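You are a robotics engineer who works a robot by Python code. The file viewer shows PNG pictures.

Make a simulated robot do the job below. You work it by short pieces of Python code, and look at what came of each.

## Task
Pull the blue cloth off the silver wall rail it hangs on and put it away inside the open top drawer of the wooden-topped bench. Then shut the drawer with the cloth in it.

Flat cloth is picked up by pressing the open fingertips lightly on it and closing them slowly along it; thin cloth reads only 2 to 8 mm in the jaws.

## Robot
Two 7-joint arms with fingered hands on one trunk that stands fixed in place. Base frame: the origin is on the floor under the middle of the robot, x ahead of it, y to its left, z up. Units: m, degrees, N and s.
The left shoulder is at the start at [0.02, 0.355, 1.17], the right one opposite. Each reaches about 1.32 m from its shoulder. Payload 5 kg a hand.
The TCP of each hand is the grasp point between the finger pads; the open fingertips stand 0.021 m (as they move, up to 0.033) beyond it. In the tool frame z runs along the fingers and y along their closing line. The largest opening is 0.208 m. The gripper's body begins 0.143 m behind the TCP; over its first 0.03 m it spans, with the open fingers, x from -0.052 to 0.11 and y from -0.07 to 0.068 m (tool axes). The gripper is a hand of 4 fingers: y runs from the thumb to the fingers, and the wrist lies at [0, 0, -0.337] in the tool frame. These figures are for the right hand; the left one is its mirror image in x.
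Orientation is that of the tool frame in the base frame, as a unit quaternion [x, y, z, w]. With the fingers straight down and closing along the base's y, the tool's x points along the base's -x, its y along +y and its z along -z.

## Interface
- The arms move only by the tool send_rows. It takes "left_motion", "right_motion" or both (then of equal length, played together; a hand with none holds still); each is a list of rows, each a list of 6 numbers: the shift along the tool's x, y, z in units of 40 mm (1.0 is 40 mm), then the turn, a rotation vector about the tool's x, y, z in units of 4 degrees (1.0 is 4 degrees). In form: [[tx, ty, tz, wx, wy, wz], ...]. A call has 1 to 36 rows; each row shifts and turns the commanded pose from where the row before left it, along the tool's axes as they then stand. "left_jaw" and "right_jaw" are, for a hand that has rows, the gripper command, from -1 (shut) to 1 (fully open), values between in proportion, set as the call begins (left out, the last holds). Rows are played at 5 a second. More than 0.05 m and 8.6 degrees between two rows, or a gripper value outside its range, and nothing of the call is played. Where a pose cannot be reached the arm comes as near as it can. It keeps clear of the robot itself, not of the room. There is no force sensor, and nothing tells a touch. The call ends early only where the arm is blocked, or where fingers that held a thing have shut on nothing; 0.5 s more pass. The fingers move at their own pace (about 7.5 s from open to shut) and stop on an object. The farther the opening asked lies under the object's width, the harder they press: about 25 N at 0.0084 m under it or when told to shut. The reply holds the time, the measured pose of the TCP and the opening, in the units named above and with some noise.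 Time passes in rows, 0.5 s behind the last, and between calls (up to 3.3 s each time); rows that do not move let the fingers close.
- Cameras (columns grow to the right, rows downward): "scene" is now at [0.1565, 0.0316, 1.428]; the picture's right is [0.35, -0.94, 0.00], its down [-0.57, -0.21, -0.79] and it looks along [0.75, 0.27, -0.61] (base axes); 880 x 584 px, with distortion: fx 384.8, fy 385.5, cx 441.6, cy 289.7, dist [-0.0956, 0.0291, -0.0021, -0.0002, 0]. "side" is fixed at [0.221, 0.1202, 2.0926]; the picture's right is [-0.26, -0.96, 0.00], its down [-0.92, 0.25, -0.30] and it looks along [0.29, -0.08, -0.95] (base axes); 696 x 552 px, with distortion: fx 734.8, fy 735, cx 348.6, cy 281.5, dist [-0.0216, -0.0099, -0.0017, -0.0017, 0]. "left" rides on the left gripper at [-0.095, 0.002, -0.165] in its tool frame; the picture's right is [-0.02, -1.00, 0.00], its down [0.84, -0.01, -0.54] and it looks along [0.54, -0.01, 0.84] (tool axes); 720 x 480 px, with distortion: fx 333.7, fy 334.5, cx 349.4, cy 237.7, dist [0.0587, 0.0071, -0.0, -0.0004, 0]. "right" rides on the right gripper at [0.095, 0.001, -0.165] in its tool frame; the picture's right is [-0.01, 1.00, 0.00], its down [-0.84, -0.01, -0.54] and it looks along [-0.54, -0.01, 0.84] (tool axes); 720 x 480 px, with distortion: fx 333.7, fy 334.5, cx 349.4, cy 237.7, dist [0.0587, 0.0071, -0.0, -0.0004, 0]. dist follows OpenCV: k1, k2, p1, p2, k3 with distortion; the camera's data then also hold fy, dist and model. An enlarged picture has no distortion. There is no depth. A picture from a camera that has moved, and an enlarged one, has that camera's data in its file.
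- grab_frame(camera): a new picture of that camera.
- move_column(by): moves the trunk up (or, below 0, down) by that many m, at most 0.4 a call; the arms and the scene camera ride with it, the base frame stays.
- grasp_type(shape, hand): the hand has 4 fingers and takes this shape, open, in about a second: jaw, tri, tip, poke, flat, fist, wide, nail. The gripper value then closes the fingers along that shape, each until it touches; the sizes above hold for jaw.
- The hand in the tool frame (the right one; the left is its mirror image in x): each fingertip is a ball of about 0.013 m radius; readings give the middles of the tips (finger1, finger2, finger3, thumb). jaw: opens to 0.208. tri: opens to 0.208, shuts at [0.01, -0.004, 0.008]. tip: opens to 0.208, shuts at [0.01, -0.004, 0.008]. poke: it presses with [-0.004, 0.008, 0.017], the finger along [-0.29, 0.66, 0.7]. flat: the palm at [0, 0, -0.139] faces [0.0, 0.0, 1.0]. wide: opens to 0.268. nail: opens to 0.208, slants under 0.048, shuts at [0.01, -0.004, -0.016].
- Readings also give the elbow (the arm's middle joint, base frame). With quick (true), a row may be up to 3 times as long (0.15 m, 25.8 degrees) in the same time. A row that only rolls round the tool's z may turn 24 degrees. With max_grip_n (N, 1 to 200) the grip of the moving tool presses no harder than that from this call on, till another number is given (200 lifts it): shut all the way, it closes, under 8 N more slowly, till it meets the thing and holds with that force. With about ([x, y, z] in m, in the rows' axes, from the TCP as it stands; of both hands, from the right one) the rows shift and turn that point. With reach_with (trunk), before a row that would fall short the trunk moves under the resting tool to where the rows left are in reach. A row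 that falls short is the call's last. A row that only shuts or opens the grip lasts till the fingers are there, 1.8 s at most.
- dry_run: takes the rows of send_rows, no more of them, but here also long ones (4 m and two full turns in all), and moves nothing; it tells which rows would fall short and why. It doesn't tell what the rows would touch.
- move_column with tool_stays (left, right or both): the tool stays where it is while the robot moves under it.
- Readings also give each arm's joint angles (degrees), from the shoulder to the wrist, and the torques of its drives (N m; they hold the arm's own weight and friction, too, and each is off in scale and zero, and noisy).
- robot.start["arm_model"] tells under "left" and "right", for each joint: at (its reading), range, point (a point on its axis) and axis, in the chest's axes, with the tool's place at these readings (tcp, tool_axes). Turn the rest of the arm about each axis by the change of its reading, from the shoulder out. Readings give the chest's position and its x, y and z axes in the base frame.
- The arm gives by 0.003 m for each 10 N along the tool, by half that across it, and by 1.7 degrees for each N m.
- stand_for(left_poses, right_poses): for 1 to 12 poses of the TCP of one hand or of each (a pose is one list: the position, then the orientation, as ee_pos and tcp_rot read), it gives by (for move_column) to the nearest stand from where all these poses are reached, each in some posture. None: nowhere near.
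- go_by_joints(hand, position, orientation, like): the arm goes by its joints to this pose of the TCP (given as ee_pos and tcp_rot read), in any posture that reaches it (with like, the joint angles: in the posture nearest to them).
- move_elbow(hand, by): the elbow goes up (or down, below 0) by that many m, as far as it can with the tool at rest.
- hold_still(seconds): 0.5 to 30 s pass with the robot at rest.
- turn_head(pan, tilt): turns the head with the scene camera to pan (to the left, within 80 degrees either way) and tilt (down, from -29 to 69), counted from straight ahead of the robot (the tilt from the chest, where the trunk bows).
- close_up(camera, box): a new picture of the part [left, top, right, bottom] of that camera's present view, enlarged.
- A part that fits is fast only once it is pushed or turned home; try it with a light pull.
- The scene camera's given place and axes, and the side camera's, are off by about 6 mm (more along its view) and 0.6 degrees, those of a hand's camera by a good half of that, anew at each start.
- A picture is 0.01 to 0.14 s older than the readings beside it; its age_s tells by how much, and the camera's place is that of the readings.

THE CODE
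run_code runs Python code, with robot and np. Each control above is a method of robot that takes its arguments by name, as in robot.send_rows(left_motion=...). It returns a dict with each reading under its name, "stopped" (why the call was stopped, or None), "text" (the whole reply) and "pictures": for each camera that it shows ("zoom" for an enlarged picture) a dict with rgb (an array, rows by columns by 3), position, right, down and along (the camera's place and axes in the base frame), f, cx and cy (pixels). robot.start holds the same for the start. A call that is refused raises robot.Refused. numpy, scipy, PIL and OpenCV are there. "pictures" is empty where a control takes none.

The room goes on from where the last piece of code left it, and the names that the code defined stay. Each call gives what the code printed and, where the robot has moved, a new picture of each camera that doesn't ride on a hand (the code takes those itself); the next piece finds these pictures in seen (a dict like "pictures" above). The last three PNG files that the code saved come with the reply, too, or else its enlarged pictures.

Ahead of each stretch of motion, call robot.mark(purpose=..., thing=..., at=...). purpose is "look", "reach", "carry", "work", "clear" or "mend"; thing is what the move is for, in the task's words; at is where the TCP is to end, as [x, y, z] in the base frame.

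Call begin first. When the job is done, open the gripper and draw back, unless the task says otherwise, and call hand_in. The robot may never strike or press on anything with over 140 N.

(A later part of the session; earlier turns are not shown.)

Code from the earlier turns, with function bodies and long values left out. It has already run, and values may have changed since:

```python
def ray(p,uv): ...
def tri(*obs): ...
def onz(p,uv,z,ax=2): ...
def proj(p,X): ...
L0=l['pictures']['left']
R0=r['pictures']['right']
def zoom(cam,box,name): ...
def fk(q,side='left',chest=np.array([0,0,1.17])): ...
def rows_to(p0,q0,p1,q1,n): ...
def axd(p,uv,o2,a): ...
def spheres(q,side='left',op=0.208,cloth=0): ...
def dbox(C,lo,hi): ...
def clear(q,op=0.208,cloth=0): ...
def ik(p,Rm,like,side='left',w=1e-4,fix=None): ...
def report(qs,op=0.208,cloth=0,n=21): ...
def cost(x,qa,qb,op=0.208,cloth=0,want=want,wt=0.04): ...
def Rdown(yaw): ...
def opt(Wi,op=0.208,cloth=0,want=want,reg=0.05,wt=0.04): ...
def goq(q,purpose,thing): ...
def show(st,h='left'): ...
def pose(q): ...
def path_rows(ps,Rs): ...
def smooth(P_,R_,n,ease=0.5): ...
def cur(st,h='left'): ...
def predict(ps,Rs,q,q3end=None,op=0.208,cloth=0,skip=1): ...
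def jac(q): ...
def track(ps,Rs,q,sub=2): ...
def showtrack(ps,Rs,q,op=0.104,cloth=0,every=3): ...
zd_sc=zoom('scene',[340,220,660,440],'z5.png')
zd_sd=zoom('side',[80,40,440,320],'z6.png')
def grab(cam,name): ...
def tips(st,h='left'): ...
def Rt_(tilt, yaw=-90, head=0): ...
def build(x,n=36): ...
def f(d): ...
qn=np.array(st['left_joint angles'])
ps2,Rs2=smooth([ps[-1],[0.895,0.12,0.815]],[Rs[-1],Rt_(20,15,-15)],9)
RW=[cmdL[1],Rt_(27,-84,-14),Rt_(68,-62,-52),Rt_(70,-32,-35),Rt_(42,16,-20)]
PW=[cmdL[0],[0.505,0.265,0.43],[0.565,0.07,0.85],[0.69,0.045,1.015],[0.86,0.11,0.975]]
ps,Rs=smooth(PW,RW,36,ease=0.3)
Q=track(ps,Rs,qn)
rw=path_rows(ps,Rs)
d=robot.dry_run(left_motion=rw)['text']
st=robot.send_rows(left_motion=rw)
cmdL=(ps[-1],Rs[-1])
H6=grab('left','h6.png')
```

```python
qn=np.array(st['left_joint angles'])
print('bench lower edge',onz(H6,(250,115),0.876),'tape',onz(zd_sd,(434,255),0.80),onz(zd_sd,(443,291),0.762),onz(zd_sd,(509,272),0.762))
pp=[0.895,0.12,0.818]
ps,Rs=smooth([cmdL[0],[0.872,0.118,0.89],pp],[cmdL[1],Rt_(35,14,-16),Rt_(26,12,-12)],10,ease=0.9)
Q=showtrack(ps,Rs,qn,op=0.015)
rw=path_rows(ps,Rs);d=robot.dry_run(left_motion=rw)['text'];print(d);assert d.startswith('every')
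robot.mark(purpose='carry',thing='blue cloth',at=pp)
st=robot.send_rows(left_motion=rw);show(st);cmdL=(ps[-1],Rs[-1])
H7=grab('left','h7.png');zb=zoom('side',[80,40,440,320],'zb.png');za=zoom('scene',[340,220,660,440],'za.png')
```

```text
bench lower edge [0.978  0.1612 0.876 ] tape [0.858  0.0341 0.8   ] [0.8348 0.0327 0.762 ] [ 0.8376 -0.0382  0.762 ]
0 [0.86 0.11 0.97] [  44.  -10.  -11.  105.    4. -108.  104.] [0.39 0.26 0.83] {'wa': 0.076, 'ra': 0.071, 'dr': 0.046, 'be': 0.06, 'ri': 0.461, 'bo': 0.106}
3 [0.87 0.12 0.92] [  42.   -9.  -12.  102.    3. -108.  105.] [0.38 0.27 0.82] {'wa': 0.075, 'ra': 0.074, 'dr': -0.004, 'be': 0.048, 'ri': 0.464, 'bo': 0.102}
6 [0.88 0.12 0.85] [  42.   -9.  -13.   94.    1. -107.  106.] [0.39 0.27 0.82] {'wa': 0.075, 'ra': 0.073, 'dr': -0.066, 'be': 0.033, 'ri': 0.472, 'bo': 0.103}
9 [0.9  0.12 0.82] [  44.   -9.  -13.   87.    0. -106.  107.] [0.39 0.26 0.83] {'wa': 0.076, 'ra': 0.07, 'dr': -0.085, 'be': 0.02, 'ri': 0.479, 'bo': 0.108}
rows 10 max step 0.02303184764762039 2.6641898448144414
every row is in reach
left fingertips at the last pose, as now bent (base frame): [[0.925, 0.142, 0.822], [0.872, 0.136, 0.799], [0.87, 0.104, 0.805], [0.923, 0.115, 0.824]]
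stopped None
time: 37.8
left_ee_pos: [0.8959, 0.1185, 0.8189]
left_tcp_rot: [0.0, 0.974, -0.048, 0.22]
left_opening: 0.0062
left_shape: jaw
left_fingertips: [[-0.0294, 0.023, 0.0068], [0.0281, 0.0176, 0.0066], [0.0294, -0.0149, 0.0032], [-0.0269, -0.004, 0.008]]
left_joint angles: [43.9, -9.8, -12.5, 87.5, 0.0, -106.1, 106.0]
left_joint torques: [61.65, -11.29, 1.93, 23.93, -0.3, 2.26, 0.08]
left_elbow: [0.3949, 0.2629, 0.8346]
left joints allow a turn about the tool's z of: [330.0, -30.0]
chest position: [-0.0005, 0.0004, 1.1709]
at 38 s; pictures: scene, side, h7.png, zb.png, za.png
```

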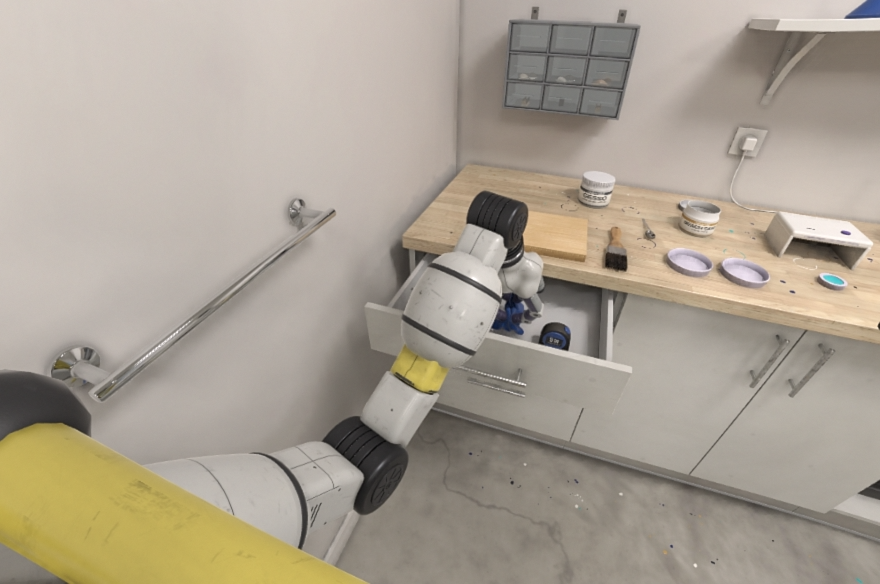

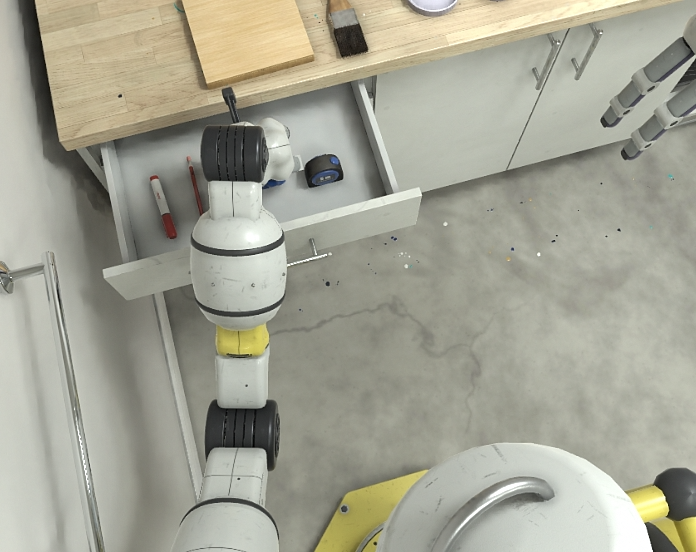

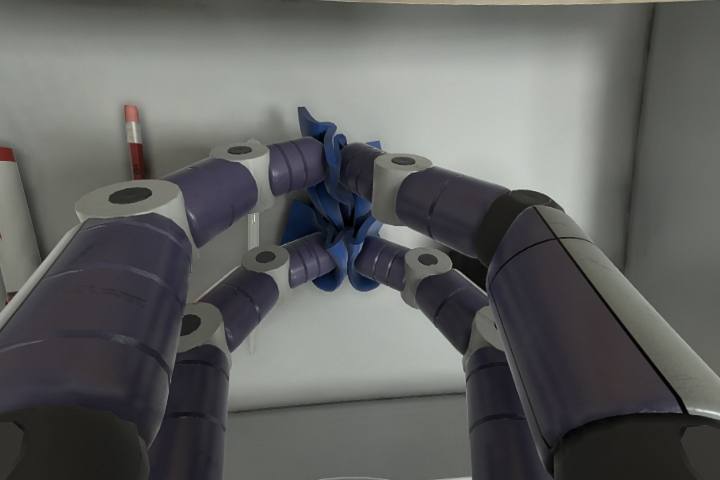

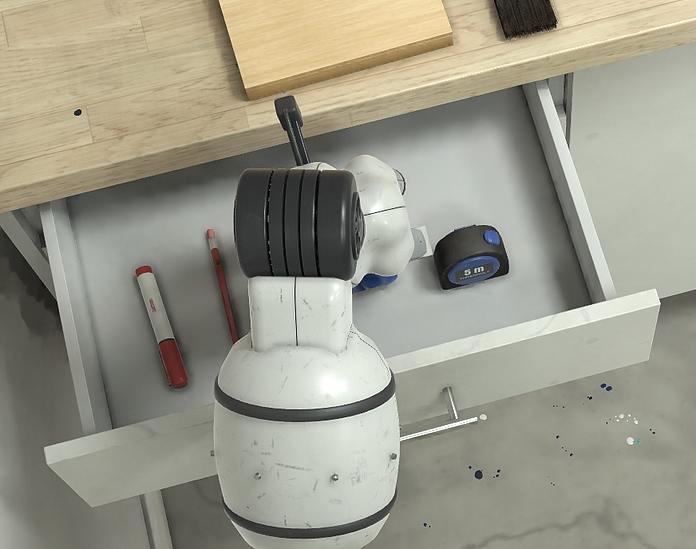

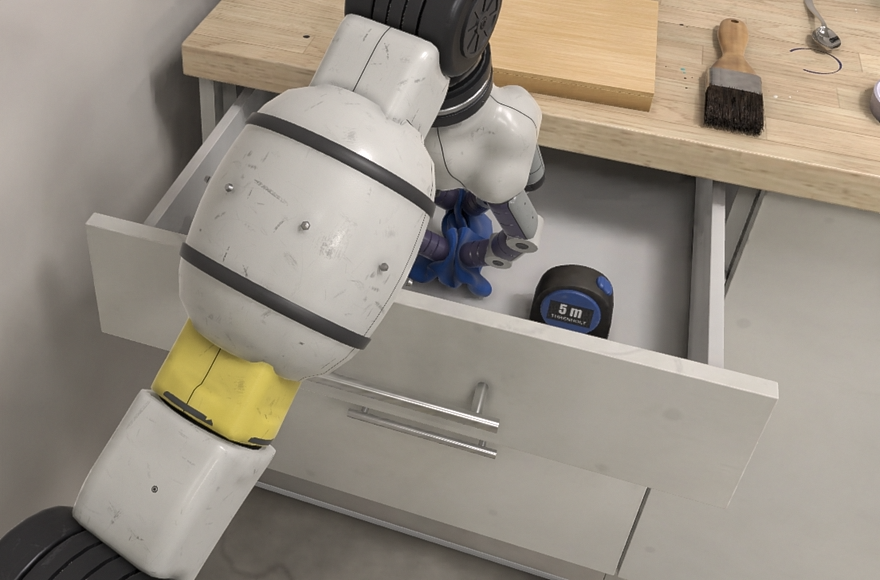

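```python
qn=np.array(st['left_joint angles'])
pp=[0.825,0.12,0.965]
ps,Rs=smooth([cmdL[0],[0.878,0.122,0.88],pp],[cmdL[1],Rt_(34,13,-14),Rt_(52,14,-20)],9,ease=0.9)
Q=showtrack(ps,Rs,qn,op=0.07)
rw=[[0]*6]*9+path_rows(ps,Rs)
robot.mark(purpose='clear',thing='blue cloth',at=pp)
st=robot.send_rows(left_motion=rw,left_jaw=-0.3);show(st);cmdL=(ps[-1],Rs[-1])
H8=grab('left','h8.png');zb=zoom('side',[80,40,440,320],'zb.png');za=zoom('scene',[340,220,660,440],'za.png')
```

```text
0 [0.89 0.12 0.82] [  44.  -10.  -13.   89.   -0. -106.  106.] [0.39 0.26 0.83] {'wa': 0.076, 'ra': 0.072, 'dr': -0.085, 'be': 0.021, 'ri': 0.478, 'bo': 0.105}
3 [0.88 0.12 0.88] [  42.   -9.  -13.   99.    1. -106.  105.] [0.38 0.27 0.82] {'wa': 0.076, 'ra': 0.076, 'dr': -0.04, 'be': 0.037, 'ri': 0.469, 'bo': 0.098}
6 [0.84 0.12 0.95] [  36.   -8.  -12.  113.    4. -102.  103.] [0.35 0.28 0.78] {'wa': 0.074, 'ra': 0.086, 'dr': 0.017, 'be': 0.072, 'ri': 0.468, 'bo': 0.078}
8 [0.82 0.12 0.96] [  34.   -8.  -12.  117.    5. -100.  102.] [0.33 0.28 0.77] {'wa': 0.074, 'ra': 0.089, 'dr': 0.034, 'be': 0.089, 'ri': 0.462, 'bo': 0.071}
rows 9 max step 0.025910627958703945 4.9433800120444555
stopped None
time: 43.3
left_ee_pos: [0.8257, 0.1186, 0.9656]
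left_tcp_rot: [0.045, 0.898, -0.128, 0.418]
left_opening: 0.0732
left_shape: jaw
left_fingertips: [[-0.0292, 0.0506, 0.0085], [0.0284, 0.0493, 0.0081], [0.0289, -0.0501, 0.0075], [-0.0292, -0.0491, 0.0085]]
left_joint angles: [34.4, -7.8, -12.6, 117.2, 4.5, -100.5, 102.4]
left_joint torques: [51.75, -11.35, 1.88, 19.51, 0.07, 3.95, 0.06]
left_elbow: [0.3359, 0.276, 0.7774]
left joints allow a turn about the tool's z of: [360.0, -20.0]
chest position: [-0.0005, 0.0004, 1.1708]
at 43 s; pictures: scene, side, h8.png, zb.png, za.png
```

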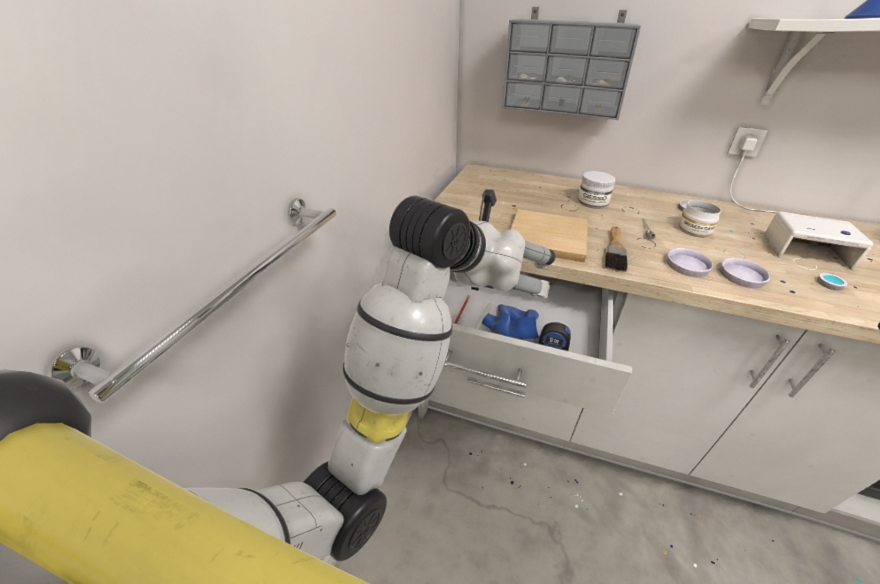

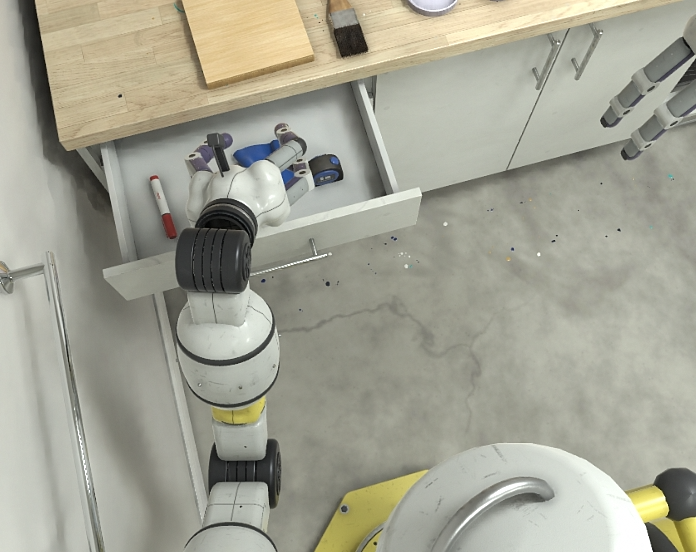

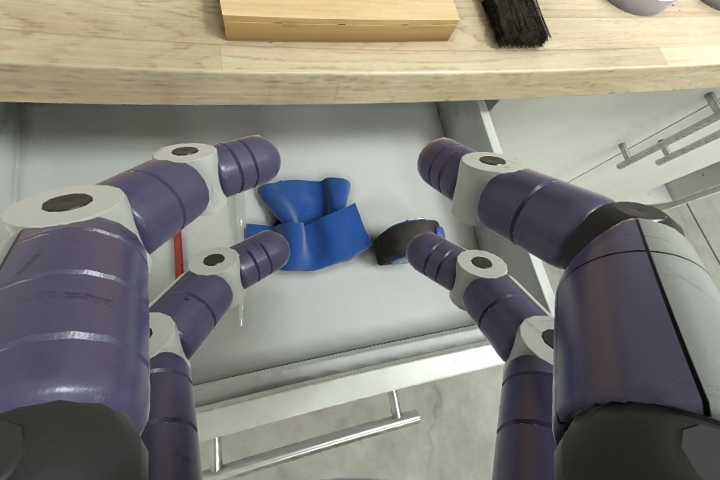

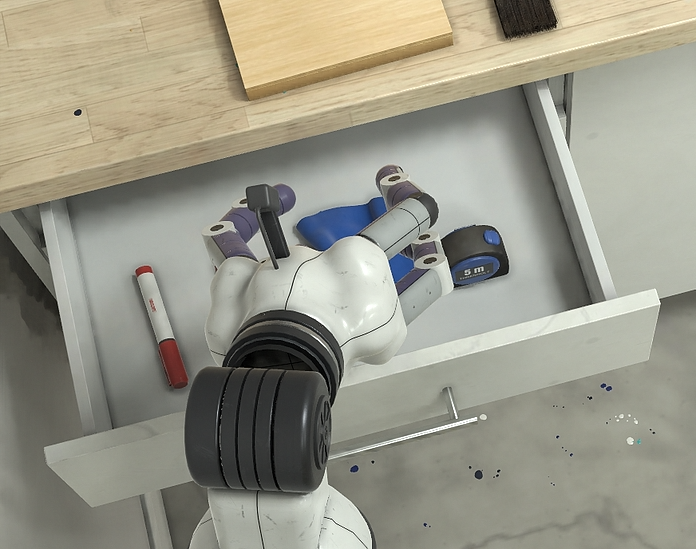

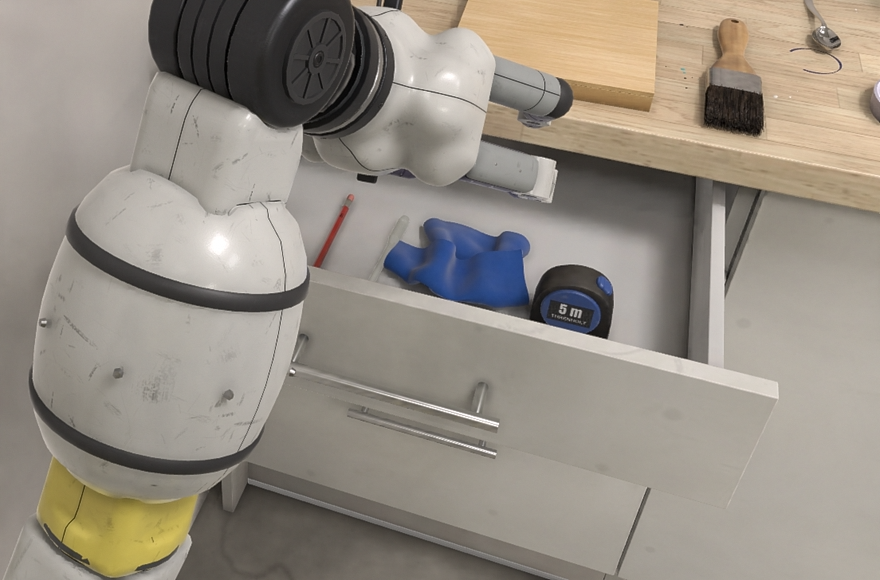

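```python
print('handle end',tri((H8,(418,417)),(H6,(400,415)),(zd_sd,(478,420)),(zd_sc,(498,425))))
print('handle end',tri((H8,(418,417)),(R0,(493,139))), tri((H8,(418,417)),(R0,(493,139)),(zd_sd,(478,420))))
print('front top right outer',tri((R0,(364,165)),(L0,(557,238)),(zd_sd,(660,301)),(zd_sc,(778,398))))
print('front bottom right',tri((R0,(363,137)),(zd_sd,(649,360)),(zd_sc,(727,509))))
print('post base',tri((R0,(496,163)),(zd_sd,(447,390)),(zd_sc,(483,387))))
print('bench joint top',tri((H8,(337,88)),(zd_sd,(350,113)),(zd_sc,(523,119))),'bottom',tri((H8,(337,104)),(zd_sd,(353,125)),(zd_sc,(521,141))))
print('cloth hump',tri((H8,(335,180)),(za,(513,236))),tri((H8,(355,204)),(za,(522,250))))
zq=zoom('side',[340,20,620,220],'zq.png');zr=zoom('scene',[560,260,880,500],'zr.png');zt=zoom('left',[460,70,720,260],'zt.png')
```

```text
handle end (array([0.6812, 0.0413, 0.7998]), [0.0013, 0.0027, 0.0068, 0.0046])
handle end (array([0.6781, 0.0414, 0.7936]), [0.002, 0.002]) (array([0.678 , 0.0395, 0.7945]), [0.0023, 0.0031, 0.0033])
front top right outer (array([ 0.7221, -0.1516,  0.8654]), [0.0052, 0.0039, 0.0039, 0.0062])
front bottom right (array([ 0.717 , -0.151 ,  0.7372]), [0.0026, 0.0036, 0.0061])
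post base (array([0.7109, 0.0583, 0.808 ]), [0.0038, 0.0003, 0.0039])
bench joint top (array([0.977 , 0.0847, 0.8996]), [0.0034, 0.0034, 0.0019]) bottom (array([0.9785, 0.0824, 0.8749]), [0.0011, 0.0017, 0.0006])
cloth hump (array([0.9482, 0.0735, 0.7786]), [0.0016, 0.0016]) (array([0.9064, 0.0604, 0.7982]), [0.0015, 0.0015])
at 43 s; pictures: zq.png, zr.png, zt.png
```

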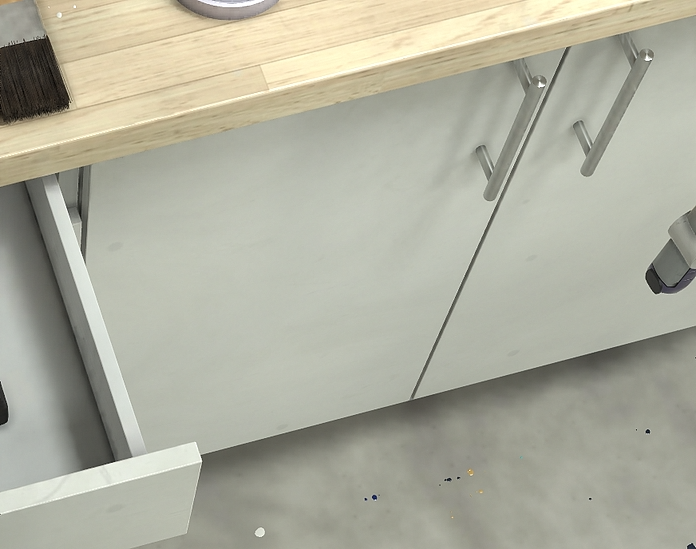

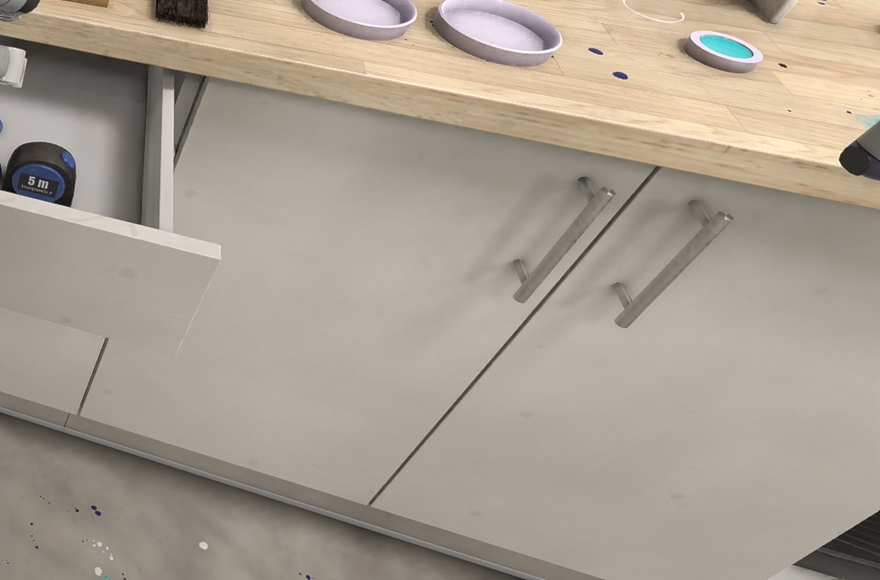

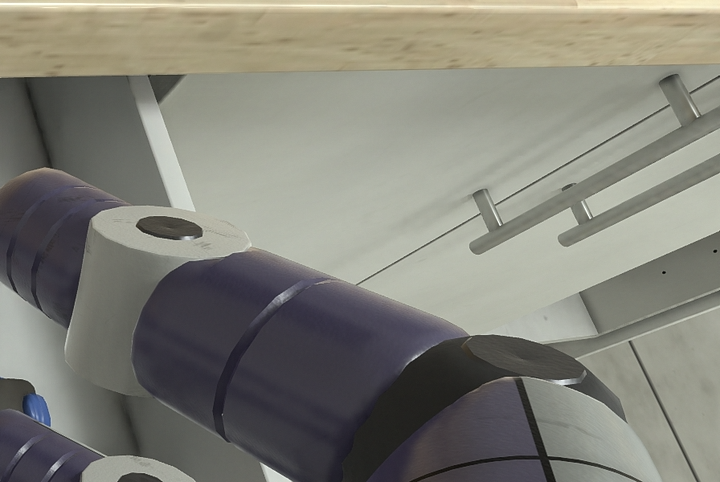

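```python
print('door',tri((zq,(481,150)),(zr,(518,263)),(zt,(478,193))),tri((zr,(584,181)),(zt,(668,78))))
qn=np.array(st['left_joint angles'])
Rp=Rt_(76,0,-14);pp=[0.665,-0.035,0.78]
ps,Rs=smooth([cmdL[0],[0.70,0.02,0.965],[0.645,-0.03,0.885],pp],[cmdL[1],Rt_(72,4,-20),Rt_(76,0,-16),Rp],16,ease=0.7)
Q=showtrack(ps,Rs,qn,op=0.03,every=2)
ps2,Rs2=smooth([pp,[0.97,-0.035,0.78]],[Rp,Rp],12);Q2=showtrack(ps2,Rs2,Q[-1],op=0.01)
rw=path_rows(ps,Rs);d=robot.dry_run(left_motion=rw+path_rows(ps2,Rs2))['text'];print(d);assert d.startswith('every')
assert min(min(clear(q,0.03)[0][k] for k in ('wall','rail','drawer')) for q in Q[:-2])>0.015
robot.mark(purpose='reach',thing='top drawer',at=pp)
st=robot.send_rows(left_motion=rw,left_jaw=-0.85);show(st);cmdL=(ps[-1],Rs[-1]);print(tips(st))
H9=grab('left','h9.png');zb=zoom('side',[80,40,440,320],'zb.png');za=zoom('scene',[340,220,660,440],'za.png')
```

```text
door (array([ 1.0256, -0.524 ,  0.677 ]), [0.0062, 0.006, 0.0008]) (array([ 1.0228, -0.5161,  0.8101]), [0.002, 0.002])
0 [0.82 0.11 0.96] [ 33.  -8. -14. 119.   4. -99. 102.] [0.32 0.28 0.77] {'wa': 0.073, 'ra': 0.092, 'dr': 0.037, 'be': 0.103, 'ri': 0.462, 'bo': 0.066}
2 [0.78 0.09 0.96] [ 28.  -8. -18. 124.   1. -96. 102.] [0.29 0.28 0.74] {'wa': 0.073, 'ra': 0.102, 'dr': 0.037, 'be': 0.135, 'ri': 0.432, 'bo': 0.046}
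4 [0.74 0.06 0.96] [ 22.  -7. -24. 130.  -3. -89. 103.] [0.24 0.28 0.71] {'wa': 0.072, 'ra': 0.113, 'dr': 0.037, 'be': 0.177, 'ri': 0.396, 'bo': 0.032}
6 [0.7  0.02 0.96] [ 15.  -5. -31. 134. -10. -79. 103.] [0.18 0.29 0.69] {'wa': 0.069, 'ra': 0.123, 'dr': 0.04, 'be': 0.221, 'ri': 0.366, 'bo': 0.044}
8 [ 0.66 -0.01  0.93] [  8.  -5. -39. 134. -22. -71. 106.] [0.11 0.29 0.67] {'wa': 0.069, 'ra': 0.132, 'dr': 0.045, 'be': 0.26, 'ri': 0.346, 'bo': -0.003}
10 [ 0.65 -0.03  0.88] [  1.  -3. -43. 130. -31. -62. 111.] [0.06 0.31 0.66] {'wa': 0.066, 'ra': 0.139, 'dr': 0.021, 'be': 0.278, 'ri': 0.358, 'bo': -0.021}
12 [ 0.65 -0.03  0.83] [ -2.  -2. -43. 126. -34. -56. 115.] [0.03 0.31 0.66] {'wa': 0.065, 'ra': 0.142, 'dr': 0.017, 'be': 0.274, 'ri': 0.38, 'bo': -0.03}
14 [ 0.66 -0.03  0.79] [ -3.  -1. -42. 123. -36. -52. 119.] [0.02 0.32 0.66] {'wa': 0.064, 'ra': 0.144, 'dr': 0.016, 'be': 0.264, 'ri': 0.4, 'bo': -0.019}
15 [ 0.66 -0.04  0.78] [ -3.  -1. -42. 121. -37. -50. 119.] [0.02 0.32 0.66] {'wa': 0.064, 'ra': 0.144, 'dr': 0.016, 'be': 0.259, 'ri': 0.406, 'bo': -0.014}
0 [ 0.68 -0.04  0.78] [ -1.  -1. -41. 120. -35. -50. 119.] [0.04 0.32 0.66] {'wa': 0.065, 'ra': 0.142, 'dr': 0.007, 'be': 0.246, 'ri': 0.408, 'bo': -0.002}
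3 [ 0.76 -0.04  0.78] [  6.  -2. -38. 113. -30. -49. 119.] [0.1  0.31 0.67] {'wa': 0.066, 'ra': 0.133, 'dr': -0.064, 'be': 0.171, 'ri': 0.404, 'bo': 0.051}
6 [ 0.85 -0.04  0.78] [ 15.  -3. -35. 102. -26. -46. 119.] [0.18 0.31 0.69] {'wa': 0.067, 'ra': 0.122, 'dr': -0.089, 'be': 0.077, 'ri': 0.406, 'bo': 0.053}
9 [ 0.93 -0.04  0.78] [ 23.  -4. -32.  91. -22. -42. 120.] [0.25 0.3  0.72] {'wa': 0.069, 'ra': 0.109, 'dr': -0.124, 'be': -0.007, 'ri': 0.417, 'bo': 0.048}
11 [ 0.97 -0.04  0.78] [ 26.  -5. -31.  86. -21. -40. 120.] [0.27 0.29 0.73] {'wa': 0.069, 'ra': 0.102, 'dr': -0.141, 'be': -0.044, 'ri': 0.426, 'bo': 0.053}
rows 16 max step 0.03649388563472342 4.304745726025896
rows 12 max step 0.03159432870370371 0.0
every row is in reach
left fingertips at the last pose, as now bent (base frame): [[0.997, 0.01, 0.807], [0.983, 0.012, 0.75], [0.959, -0.084, 0.75], [0.974, -0.087, 0.806]]
stopped None
time: 47.0
left_ee_pos: [0.6666, -0.0348, 0.7794]
left_tcp_rot: [0.097, 0.78, -0.077, 0.613]
left_opening: 0.0154
left_shape: jaw
left_fingertips: [[-0.0283, 0.02, 0.0075], [0.0291, 0.0193, 0.0078], [0.0286, -0.0202, 0.0075], [-0.0292, -0.02, 0.0086]]
left_joint angles: [-2.7, -0.8, -41.7, 120.9, -36.8, -49.8, 120.1]
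left_joint torques: [23.38, -18.71, 0.28, 29.2, -1.81, 4.31, -0.02]
left_elbow: [0.0202, 0.3227, 0.6622]
left joints allow a turn about the tool's z of: [360.0, -60.0]
chest position: [-0.0004, 0.0003, 1.1709]
[[ 0.6851 -0.0188  0.8051]
 [ 0.672  -0.0163  0.7493]
 [ 0.6621 -0.0545  0.7499]
 [ 0.6765 -0.0579  0.8058]]
at 47 s; pictures: scene, side, h9.png, zb.png, za.png
```

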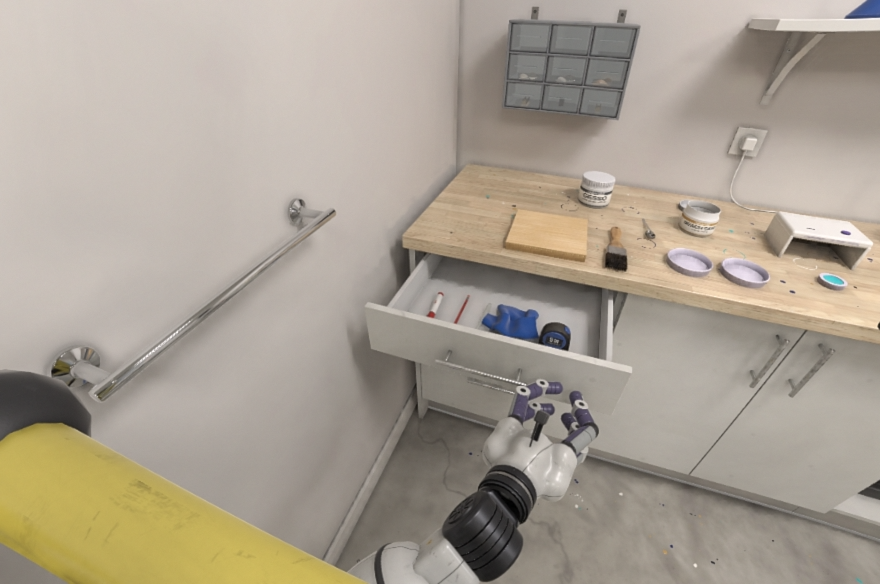

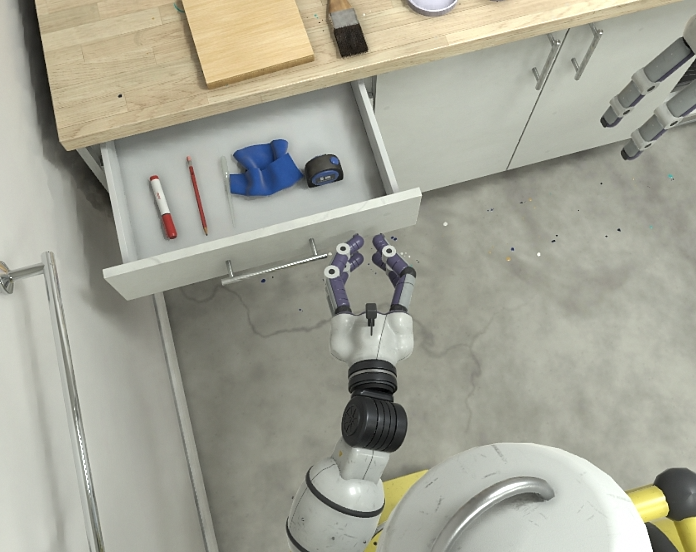

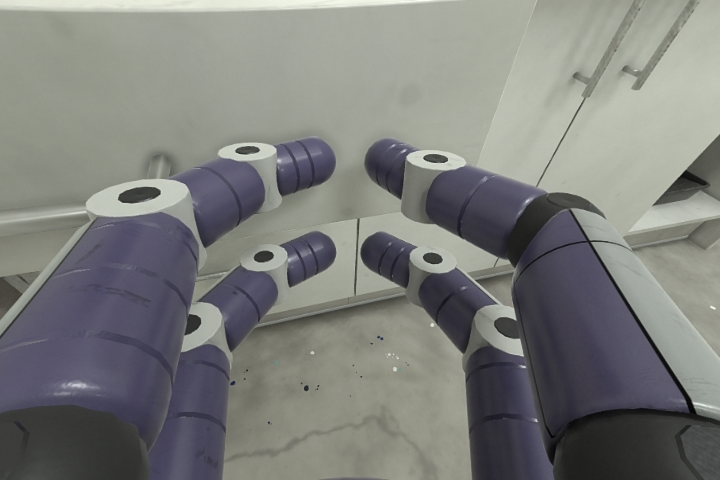

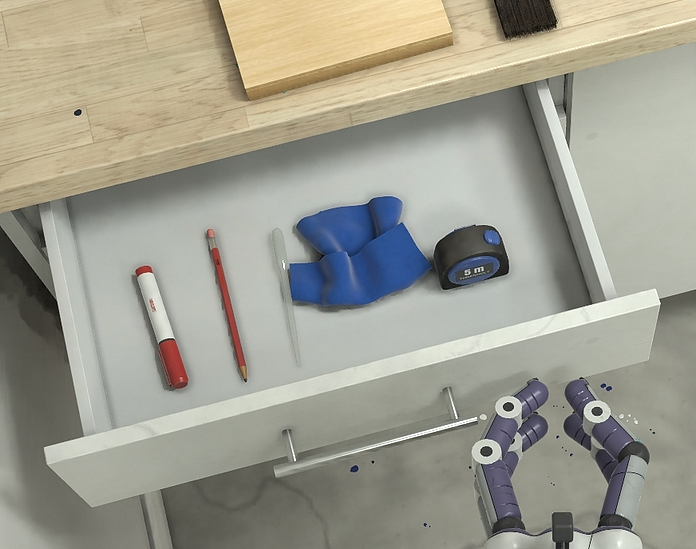

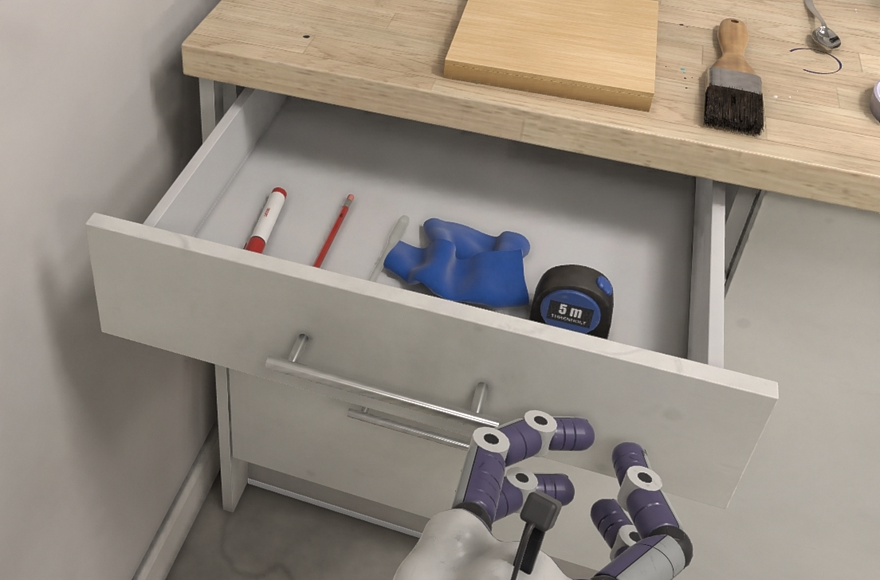

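```python
qn=np.array(st['left_joint angles'])
print('door',tri((zq,(481,150)),(zt,(478,193)),(H9,(576,75))),'post',tri((H9,(160,160)),(zd_sd,(447,390)),(R0,(496,163))))
n=28;t=np.linspace(0,1,n+1);u=0.25*t+0.75*(3*t*t-2*t**3)
xs_=0.665+u*(0.962-0.665);w=np.clip((xs_-0.665)/0.02,0,1);ys_=-0.035-0.024*np.sin(w*np.pi/2)
ps=np.c_[xs_,ys_,np.full(n+1,0.78)];Rs=np.array([Rt_(76,0,-14+12*a) for a in u])
Q=showtrack(ps,Rs,qn,op=0.015,every=9)
rw=path_rows(ps,Rs);d=robot.dry_run(left_motion=rw)['text'];print(d);assert d.startswith('every')
robot.mark(purpose='work',thing='top drawer',at=[float(x) for x in ps[-1]])
st=robot.send_rows(left_motion=rw);show(st);cmdL=(ps[-1],Rs[-1]);print(tips(st))
H10=grab('left','h10.png');zb=zoom('side',[80,40,440,320],'zb.png');za=zoom('scene',[380,220,680,420],'za.png')
```

```text
door (array([ 1.0256, -0.5263,  0.6788]), [0.0045, 0.0025, 0.0037]) post (array([0.7109, 0.0584, 0.804 ]), [0.0017, 0.0017, 0.0019])
0 [ 0.67 -0.04  0.78] [ -2.  -2. -42. 120. -37. -51. 120.] [0.03 0.31 0.66] {'wa': 0.065, 'ra': 0.143, 'dr': 0.019, 'be': 0.257, 'ri': 0.404, 'bo': -0.011}
9 [ 0.76 -0.06  0.78] [  5.  -8. -38. 109. -39. -50. 122.] [0.09 0.26 0.67] {'wa': 0.073, 'ra': 0.137, 'dr': -0.065, 'be': 0.17, 'ri': 0.375, 'bo': 0.025}
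18 [ 0.88 -0.06  0.78] [ 16. -13. -32.  93. -42. -47. 127.] [0.19 0.22 0.71] {'wa': 0.081, 'ra': 0.126, 'dr': -0.089, 'be': 0.045, 'ri': 0.369, 'bo': -0.021}
27 [ 0.96 -0.06  0.78] [ 24. -17. -28.  80. -46. -44. 132.] [0.25 0.19 0.74] {'wa': 0.086, 'ra': 0.118, 'dr': -0.141, 'be': -0.032, 'ri': 0.361, 'bo': -0.025}
rows 28 max step 0.014564527150145778 0.5884657434402338
every row is in reach
left fingertips at the last pose, as now bent (base frame): [[0.978, -0.04, 0.807], [0.964, -0.039, 0.75], [0.962, -0.079, 0.75], [0.977, -0.08, 0.806]]
stopped None
time: 52.9
left_ee_pos: [0.9619, -0.0587, 0.7814]
left_tcp_rot: [0.014, 0.787, -0.012, 0.617]
left_opening: 0.0157
left_shape: jaw
left_fingertips: [[-0.0291, 0.0213, 0.0075], [0.0291, 0.0193, 0.0078], [0.0286, -0.0202, 0.0075], [-0.0292, -0.02, 0.0086]]
left_joint angles: [27.0, -11.8, -34.5, 80.5, -43.3, -48.1, 138.0]
left_joint torques: [53.68, -24.5, 3.7, 31.29, -2.87, 3.42, -0.01]
left_elbow: [0.2721, 0.2288, 0.7417]
left joints allow a turn about the tool's z of: [360.0, -20.0]
chest position: [-0.0004, 0.0003, 1.1707]
[[ 0.9769 -0.0379  0.8078]
 [ 0.9632 -0.0395  0.7512]
 [ 0.9616 -0.079   0.7519]
 [ 0.9765 -0.0792  0.8077]]
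at 53 s; pictures: scene, side, h10.png, zb.png, za.png
```

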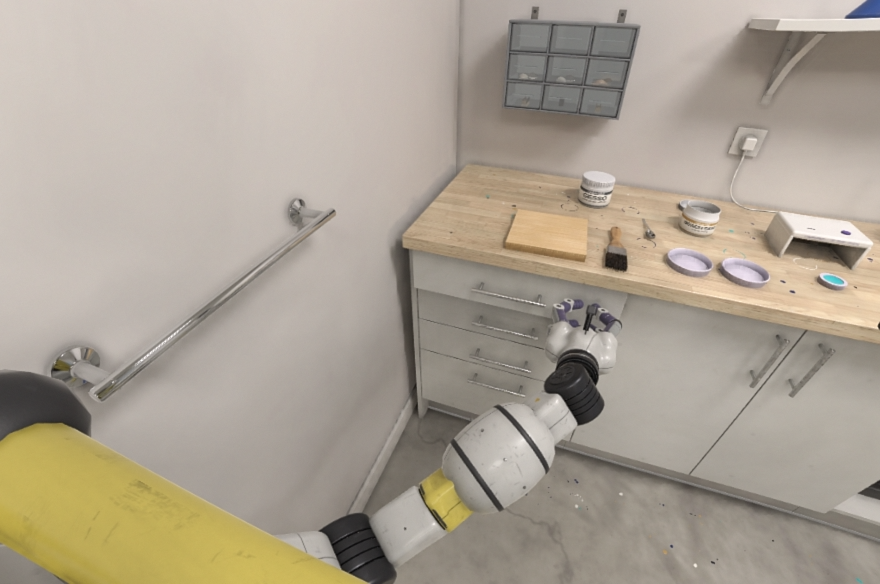

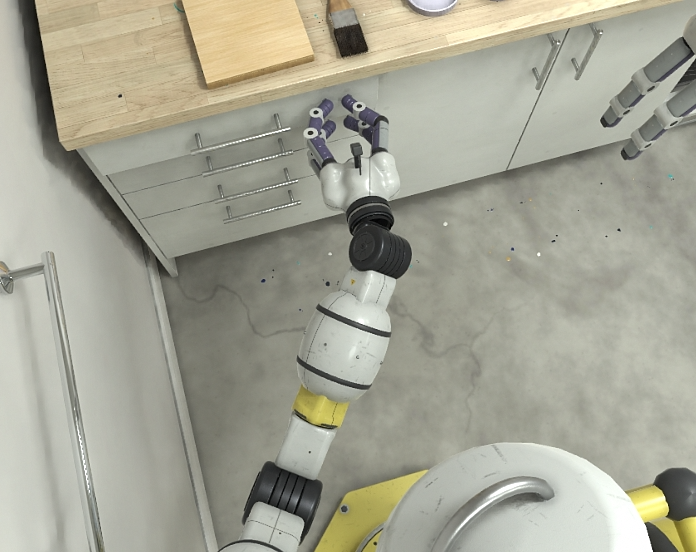

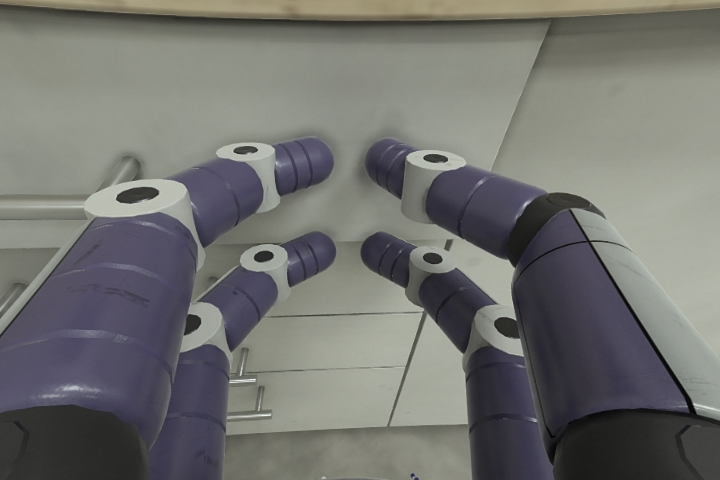

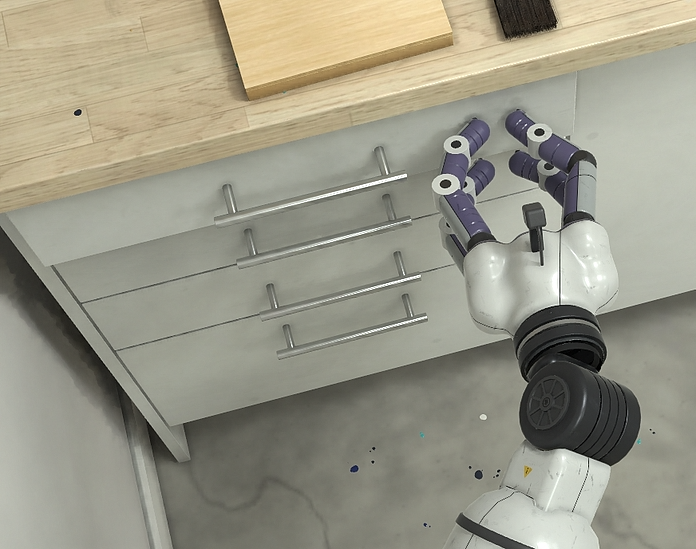

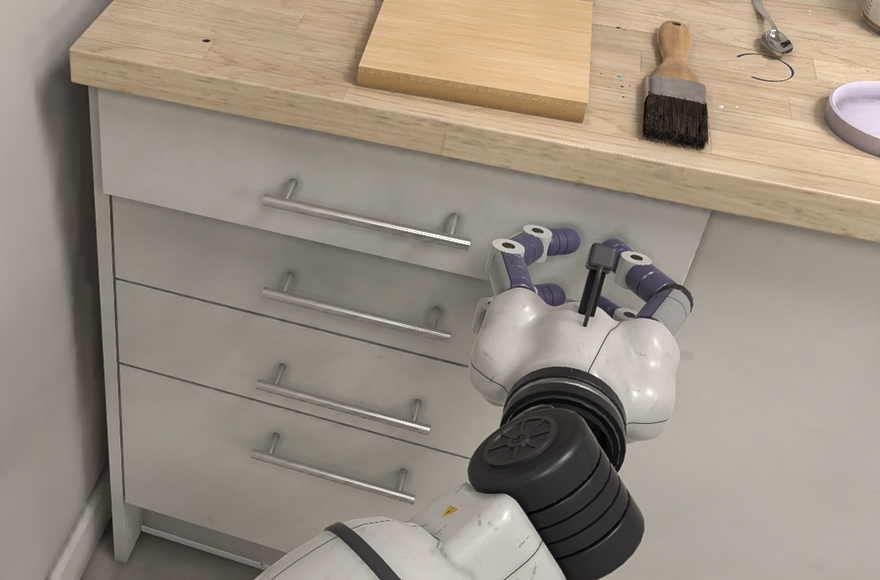

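```python
for uv in [(264,200),(264,292),(257,385),(253,453)]: print('sc handle',onz(za,uv,0.238,1))
for uv in [(293,181),(291,275),(283,367),(277,436)]: print('sc post',onz(za,uv,0.217,1))
for uv in [(103,191),(113,200),(116,277),(120,362),(126,501)]: print('sc edge',onz(za,uv,0.425,1))
for uv in [(50,265),(57,267),(82,302),(119,349),(171,425)]: print('sd edge',onz(zb,uv,0.425,1))
for uv in [(550,22),(494,168),(449,243),(424,313),(406,367),(389,426)]: print('hand edge',onz(H10,uv,-0.147,1))
ze=zoom('scene',[395,235,485,325],'ze.png')
```

```text
sc handle [0.9523 0.238  0.8026]
sc handle [0.9756 0.238  0.6635]
sc handle [0.971  0.238  0.5256]
sc handle [0.9726 0.238  0.4055]
sc post [0.9783 0.217  0.8127]
sc post [1.0048 0.217  0.6696]
sc post [1.0034 0.217  0.5305]
sc post [1.0022 0.217  0.4121]
sc edge [0.9881 0.425  0.7396]
sc edge [1.0125 0.425  0.7099]
sc edge [1.0107 0.425  0.5982]
sc edge [1.0105 0.425  0.4573]
sc edge [1.0083 0.425  0.1824]
sd edge [0.9912 0.425  0.7253]
sd edge [1.0043 0.425  0.6943]
sd edge [1.0049 0.425  0.6017]
sd edge [1.0154 0.425  0.4368]
sd edge [1.0113 0.425  0.1602]
hand edge [ 0.9959 -0.147   0.8676]
hand edge [ 0.9929 -0.147   0.7938]
hand edge [ 1.0168 -0.147   0.7008]
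hand edge [ 1.0204 -0.147   0.5808]
hand edge [ 1.0223 -0.147   0.4307]
hand edge [ 1.0162 -0.147   0.1684]
at 53 s; pictures: ze.png
```

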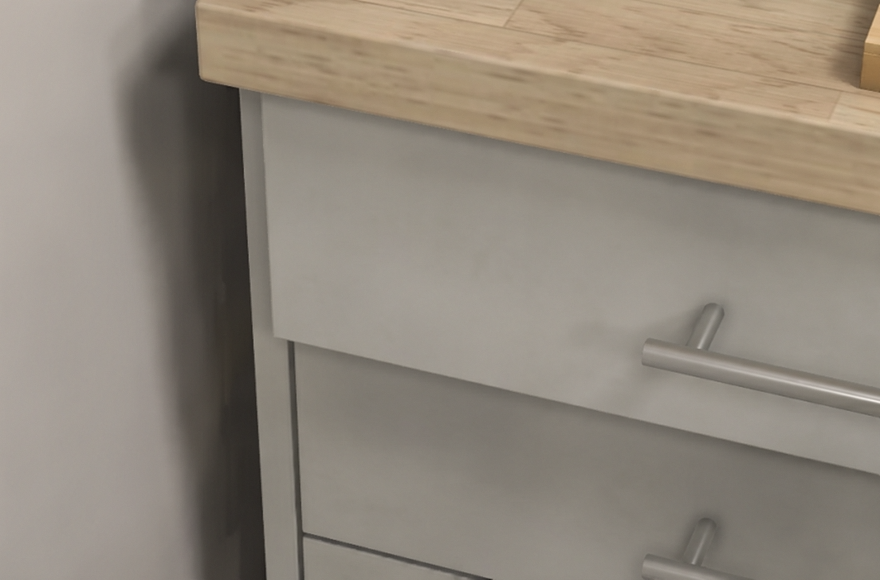

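```python
steps=np.cumsum([0,0.006,0.007,0.005,0.004,0.003,0.002])
ps=cmdL[0]+np.outer(steps,[1,0,0]);Rs=np.array([cmdL[1]]*len(ps))
robot.mark(purpose='work',thing='top drawer',at=[float(x) for x in ps[-1]])
st=robot.send_rows(left_motion=path_rows(ps,Rs));show(st);cmdL=(ps[-1],Rs[-1]);print(ps[-1],tips(st))
H11=grab('left','h11.png');ze=zoom('scene',[395,235,485,325],'ze.png');za=zoom('scene',[380,220,680,420],'za.png')
```

```text
rows 6 max step 0.007000000000000007 0.0
stopped None
time: 54.5
left_ee_pos: [0.9884, -0.0581, 0.7819]
left_tcp_rot: [0.013, 0.786, -0.012, 0.618]
left_opening: 0.0156
left_shape: jaw
left_fingertips: [[-0.0288, 0.0197, 0.0085], [0.0291, 0.0193, 0.0078], [0.0286, -0.0202, 0.0075], [-0.0292, -0.02, 0.0086]]
left_joint angles: [29.4, -12.6, -33.2, 76.4, -43.5, -46.1, 138.9]
left_joint torques: [56.57, -26.33, 4.93, 30.05, -2.6, 4.38, -0.06]
left_elbow: [0.2857, 0.2244, 0.7553]
left joints allow a turn about the tool's z of: [360.0, -20.0]
chest position: [-0.0007, 0.0004, 1.1707]
[ 0.989 -0.059  0.78 ] [[ 1.0041 -0.0389  0.8078]
 [ 0.9898 -0.0389  0.7517]
 [ 0.9882 -0.0784  0.7524]
 [ 1.0029 -0.0786  0.8083]]
at 54 s; pictures: scene, side, h11.png, ze.png, za.png
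```

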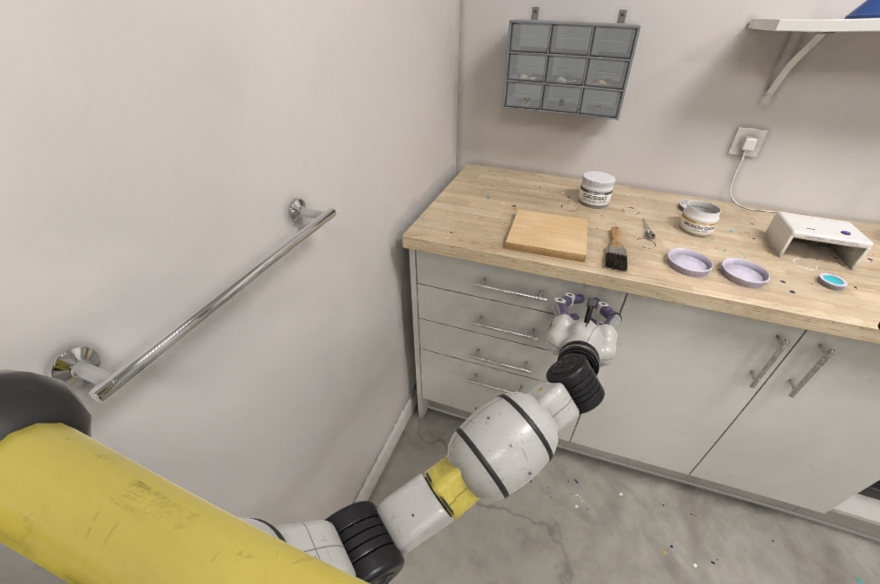

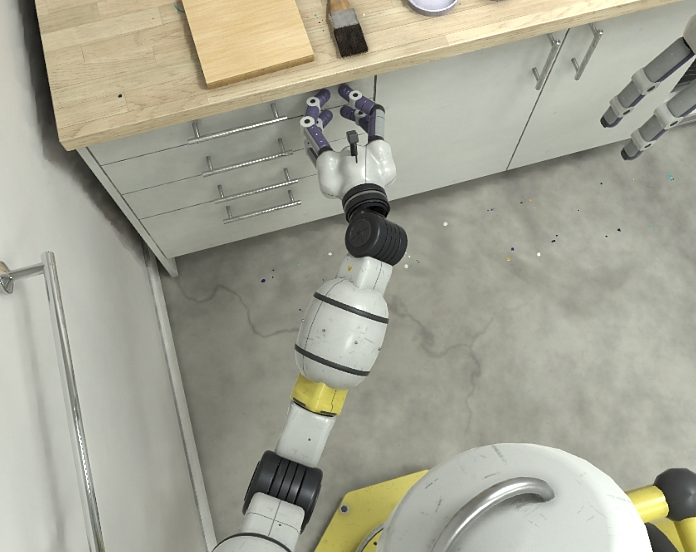

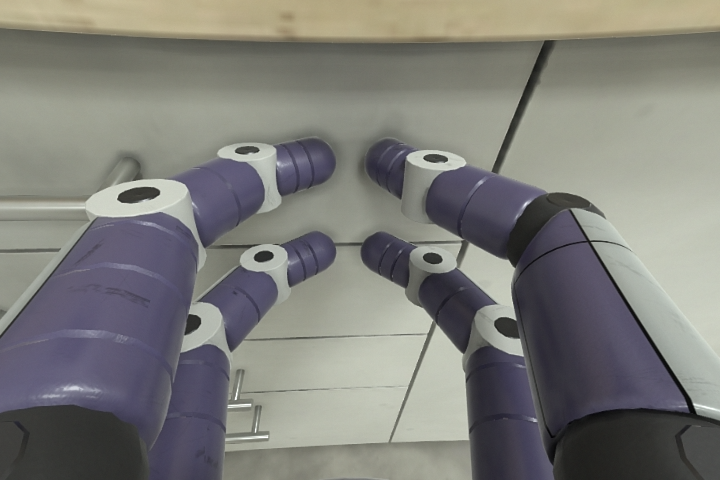

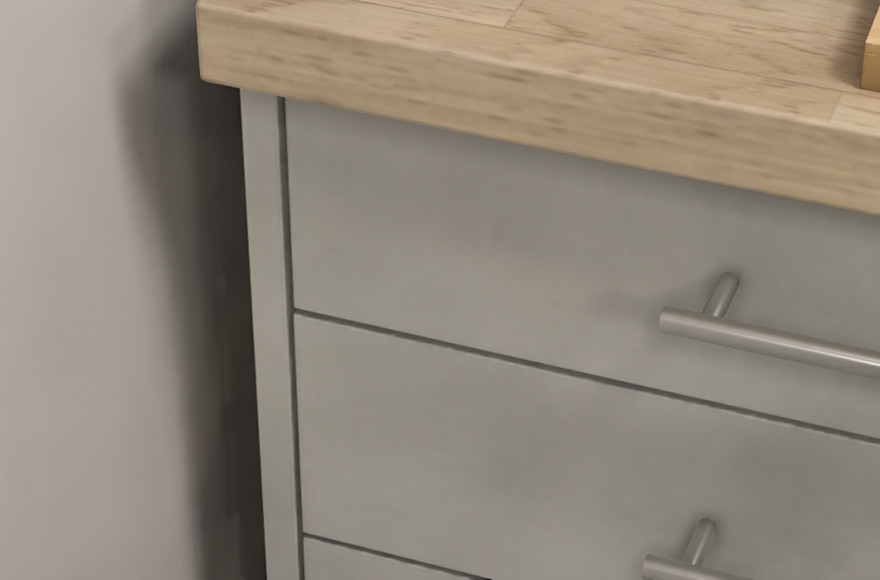

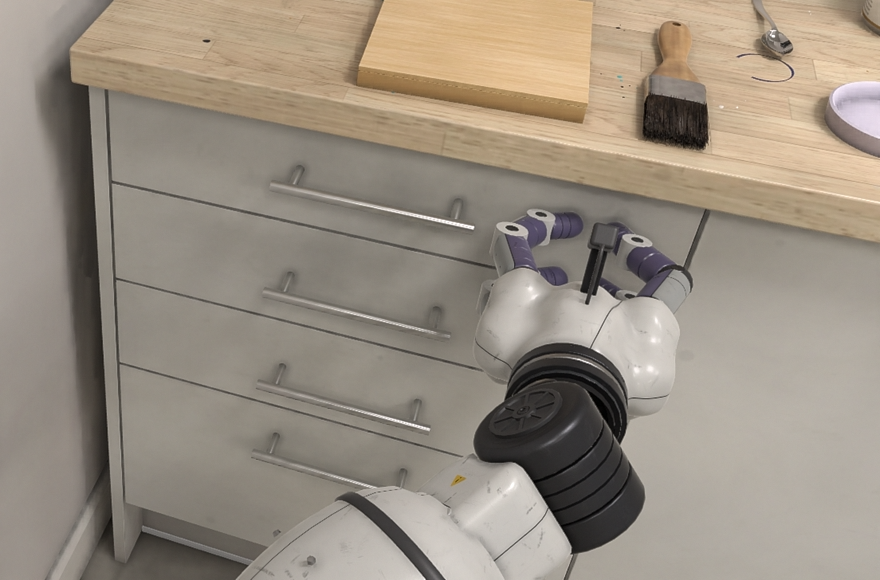

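```python
pp=[0.79,-0.06,0.785]
ps,Rs=smooth([cmdL[0],pp],[cmdL[1],Rt_(76,0,-10)],10,ease=0.6)
Q=showtrack(ps,Rs,st['left_joint angles'],op=0.2,every=9)
rw=path_rows(ps,Rs);d=robot.dry_run(left_motion=rw)['text'];assert d.startswith('every'),d
robot.mark(purpose='clear',thing='top drawer',at=pp)
st=robot.send_rows(left_motion=rw,left_jaw=1.0);show(st)
ze=zoom('scene',[395,235,485,325],'ze.png');H12=grab('left','h12.png')
```

```text
0 [ 0.98 -0.06  0.78] [ 28. -12. -34.  78. -42. -47. 138.] [0.28 0.23 0.75] {'wa': 0.08, 'ra': 0.106, 'dr': -0.141, 'be': -0.052, 'ri': 0.362, 'bo': 0.016}
9 [ 0.79 -0.06  0.78] [ 12.  -4. -41. 106. -37. -53. 128.] [0.15 0.3  0.68] {'wa': 0.068, 'ra': 0.126, 'dr': -0.084, 'be': 0.121, 'ri': 0.354, 'bo': 0.047}
rows 10 max step 0.025639612689742488 1.0304000000000015
stopped None
time: 57.0
left_ee_pos: [0.7904, -0.0588, 0.786]
left_tcp_rot: [0.068, 0.784, -0.053, 0.614]
left_opening: 0.2072
left_shape: jaw
left_fingertips: [[-0.0295, 0.1171, 0.0083], [0.0295, 0.1169, 0.008], [0.0288, -0.1173, 0.0078], [-0.0289, -0.1176, 0.0081]]
left_joint angles: [12.6, -3.6, -42.0, 106.2, -37.2, -53.6, 128.9]
left_joint torques: [37.14, -22.27, 3.36, 28.52, -2.4, 3.68, 0.12]
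left_elbow: [0.1564, 0.302, 0.683]
left joints allow a turn about the tool's z of: [360.0, -50.0]
chest position: [-0.0004, 0.0002, 1.171]
at 57 s; pictures: scene, side, ze.png, h12.png
```

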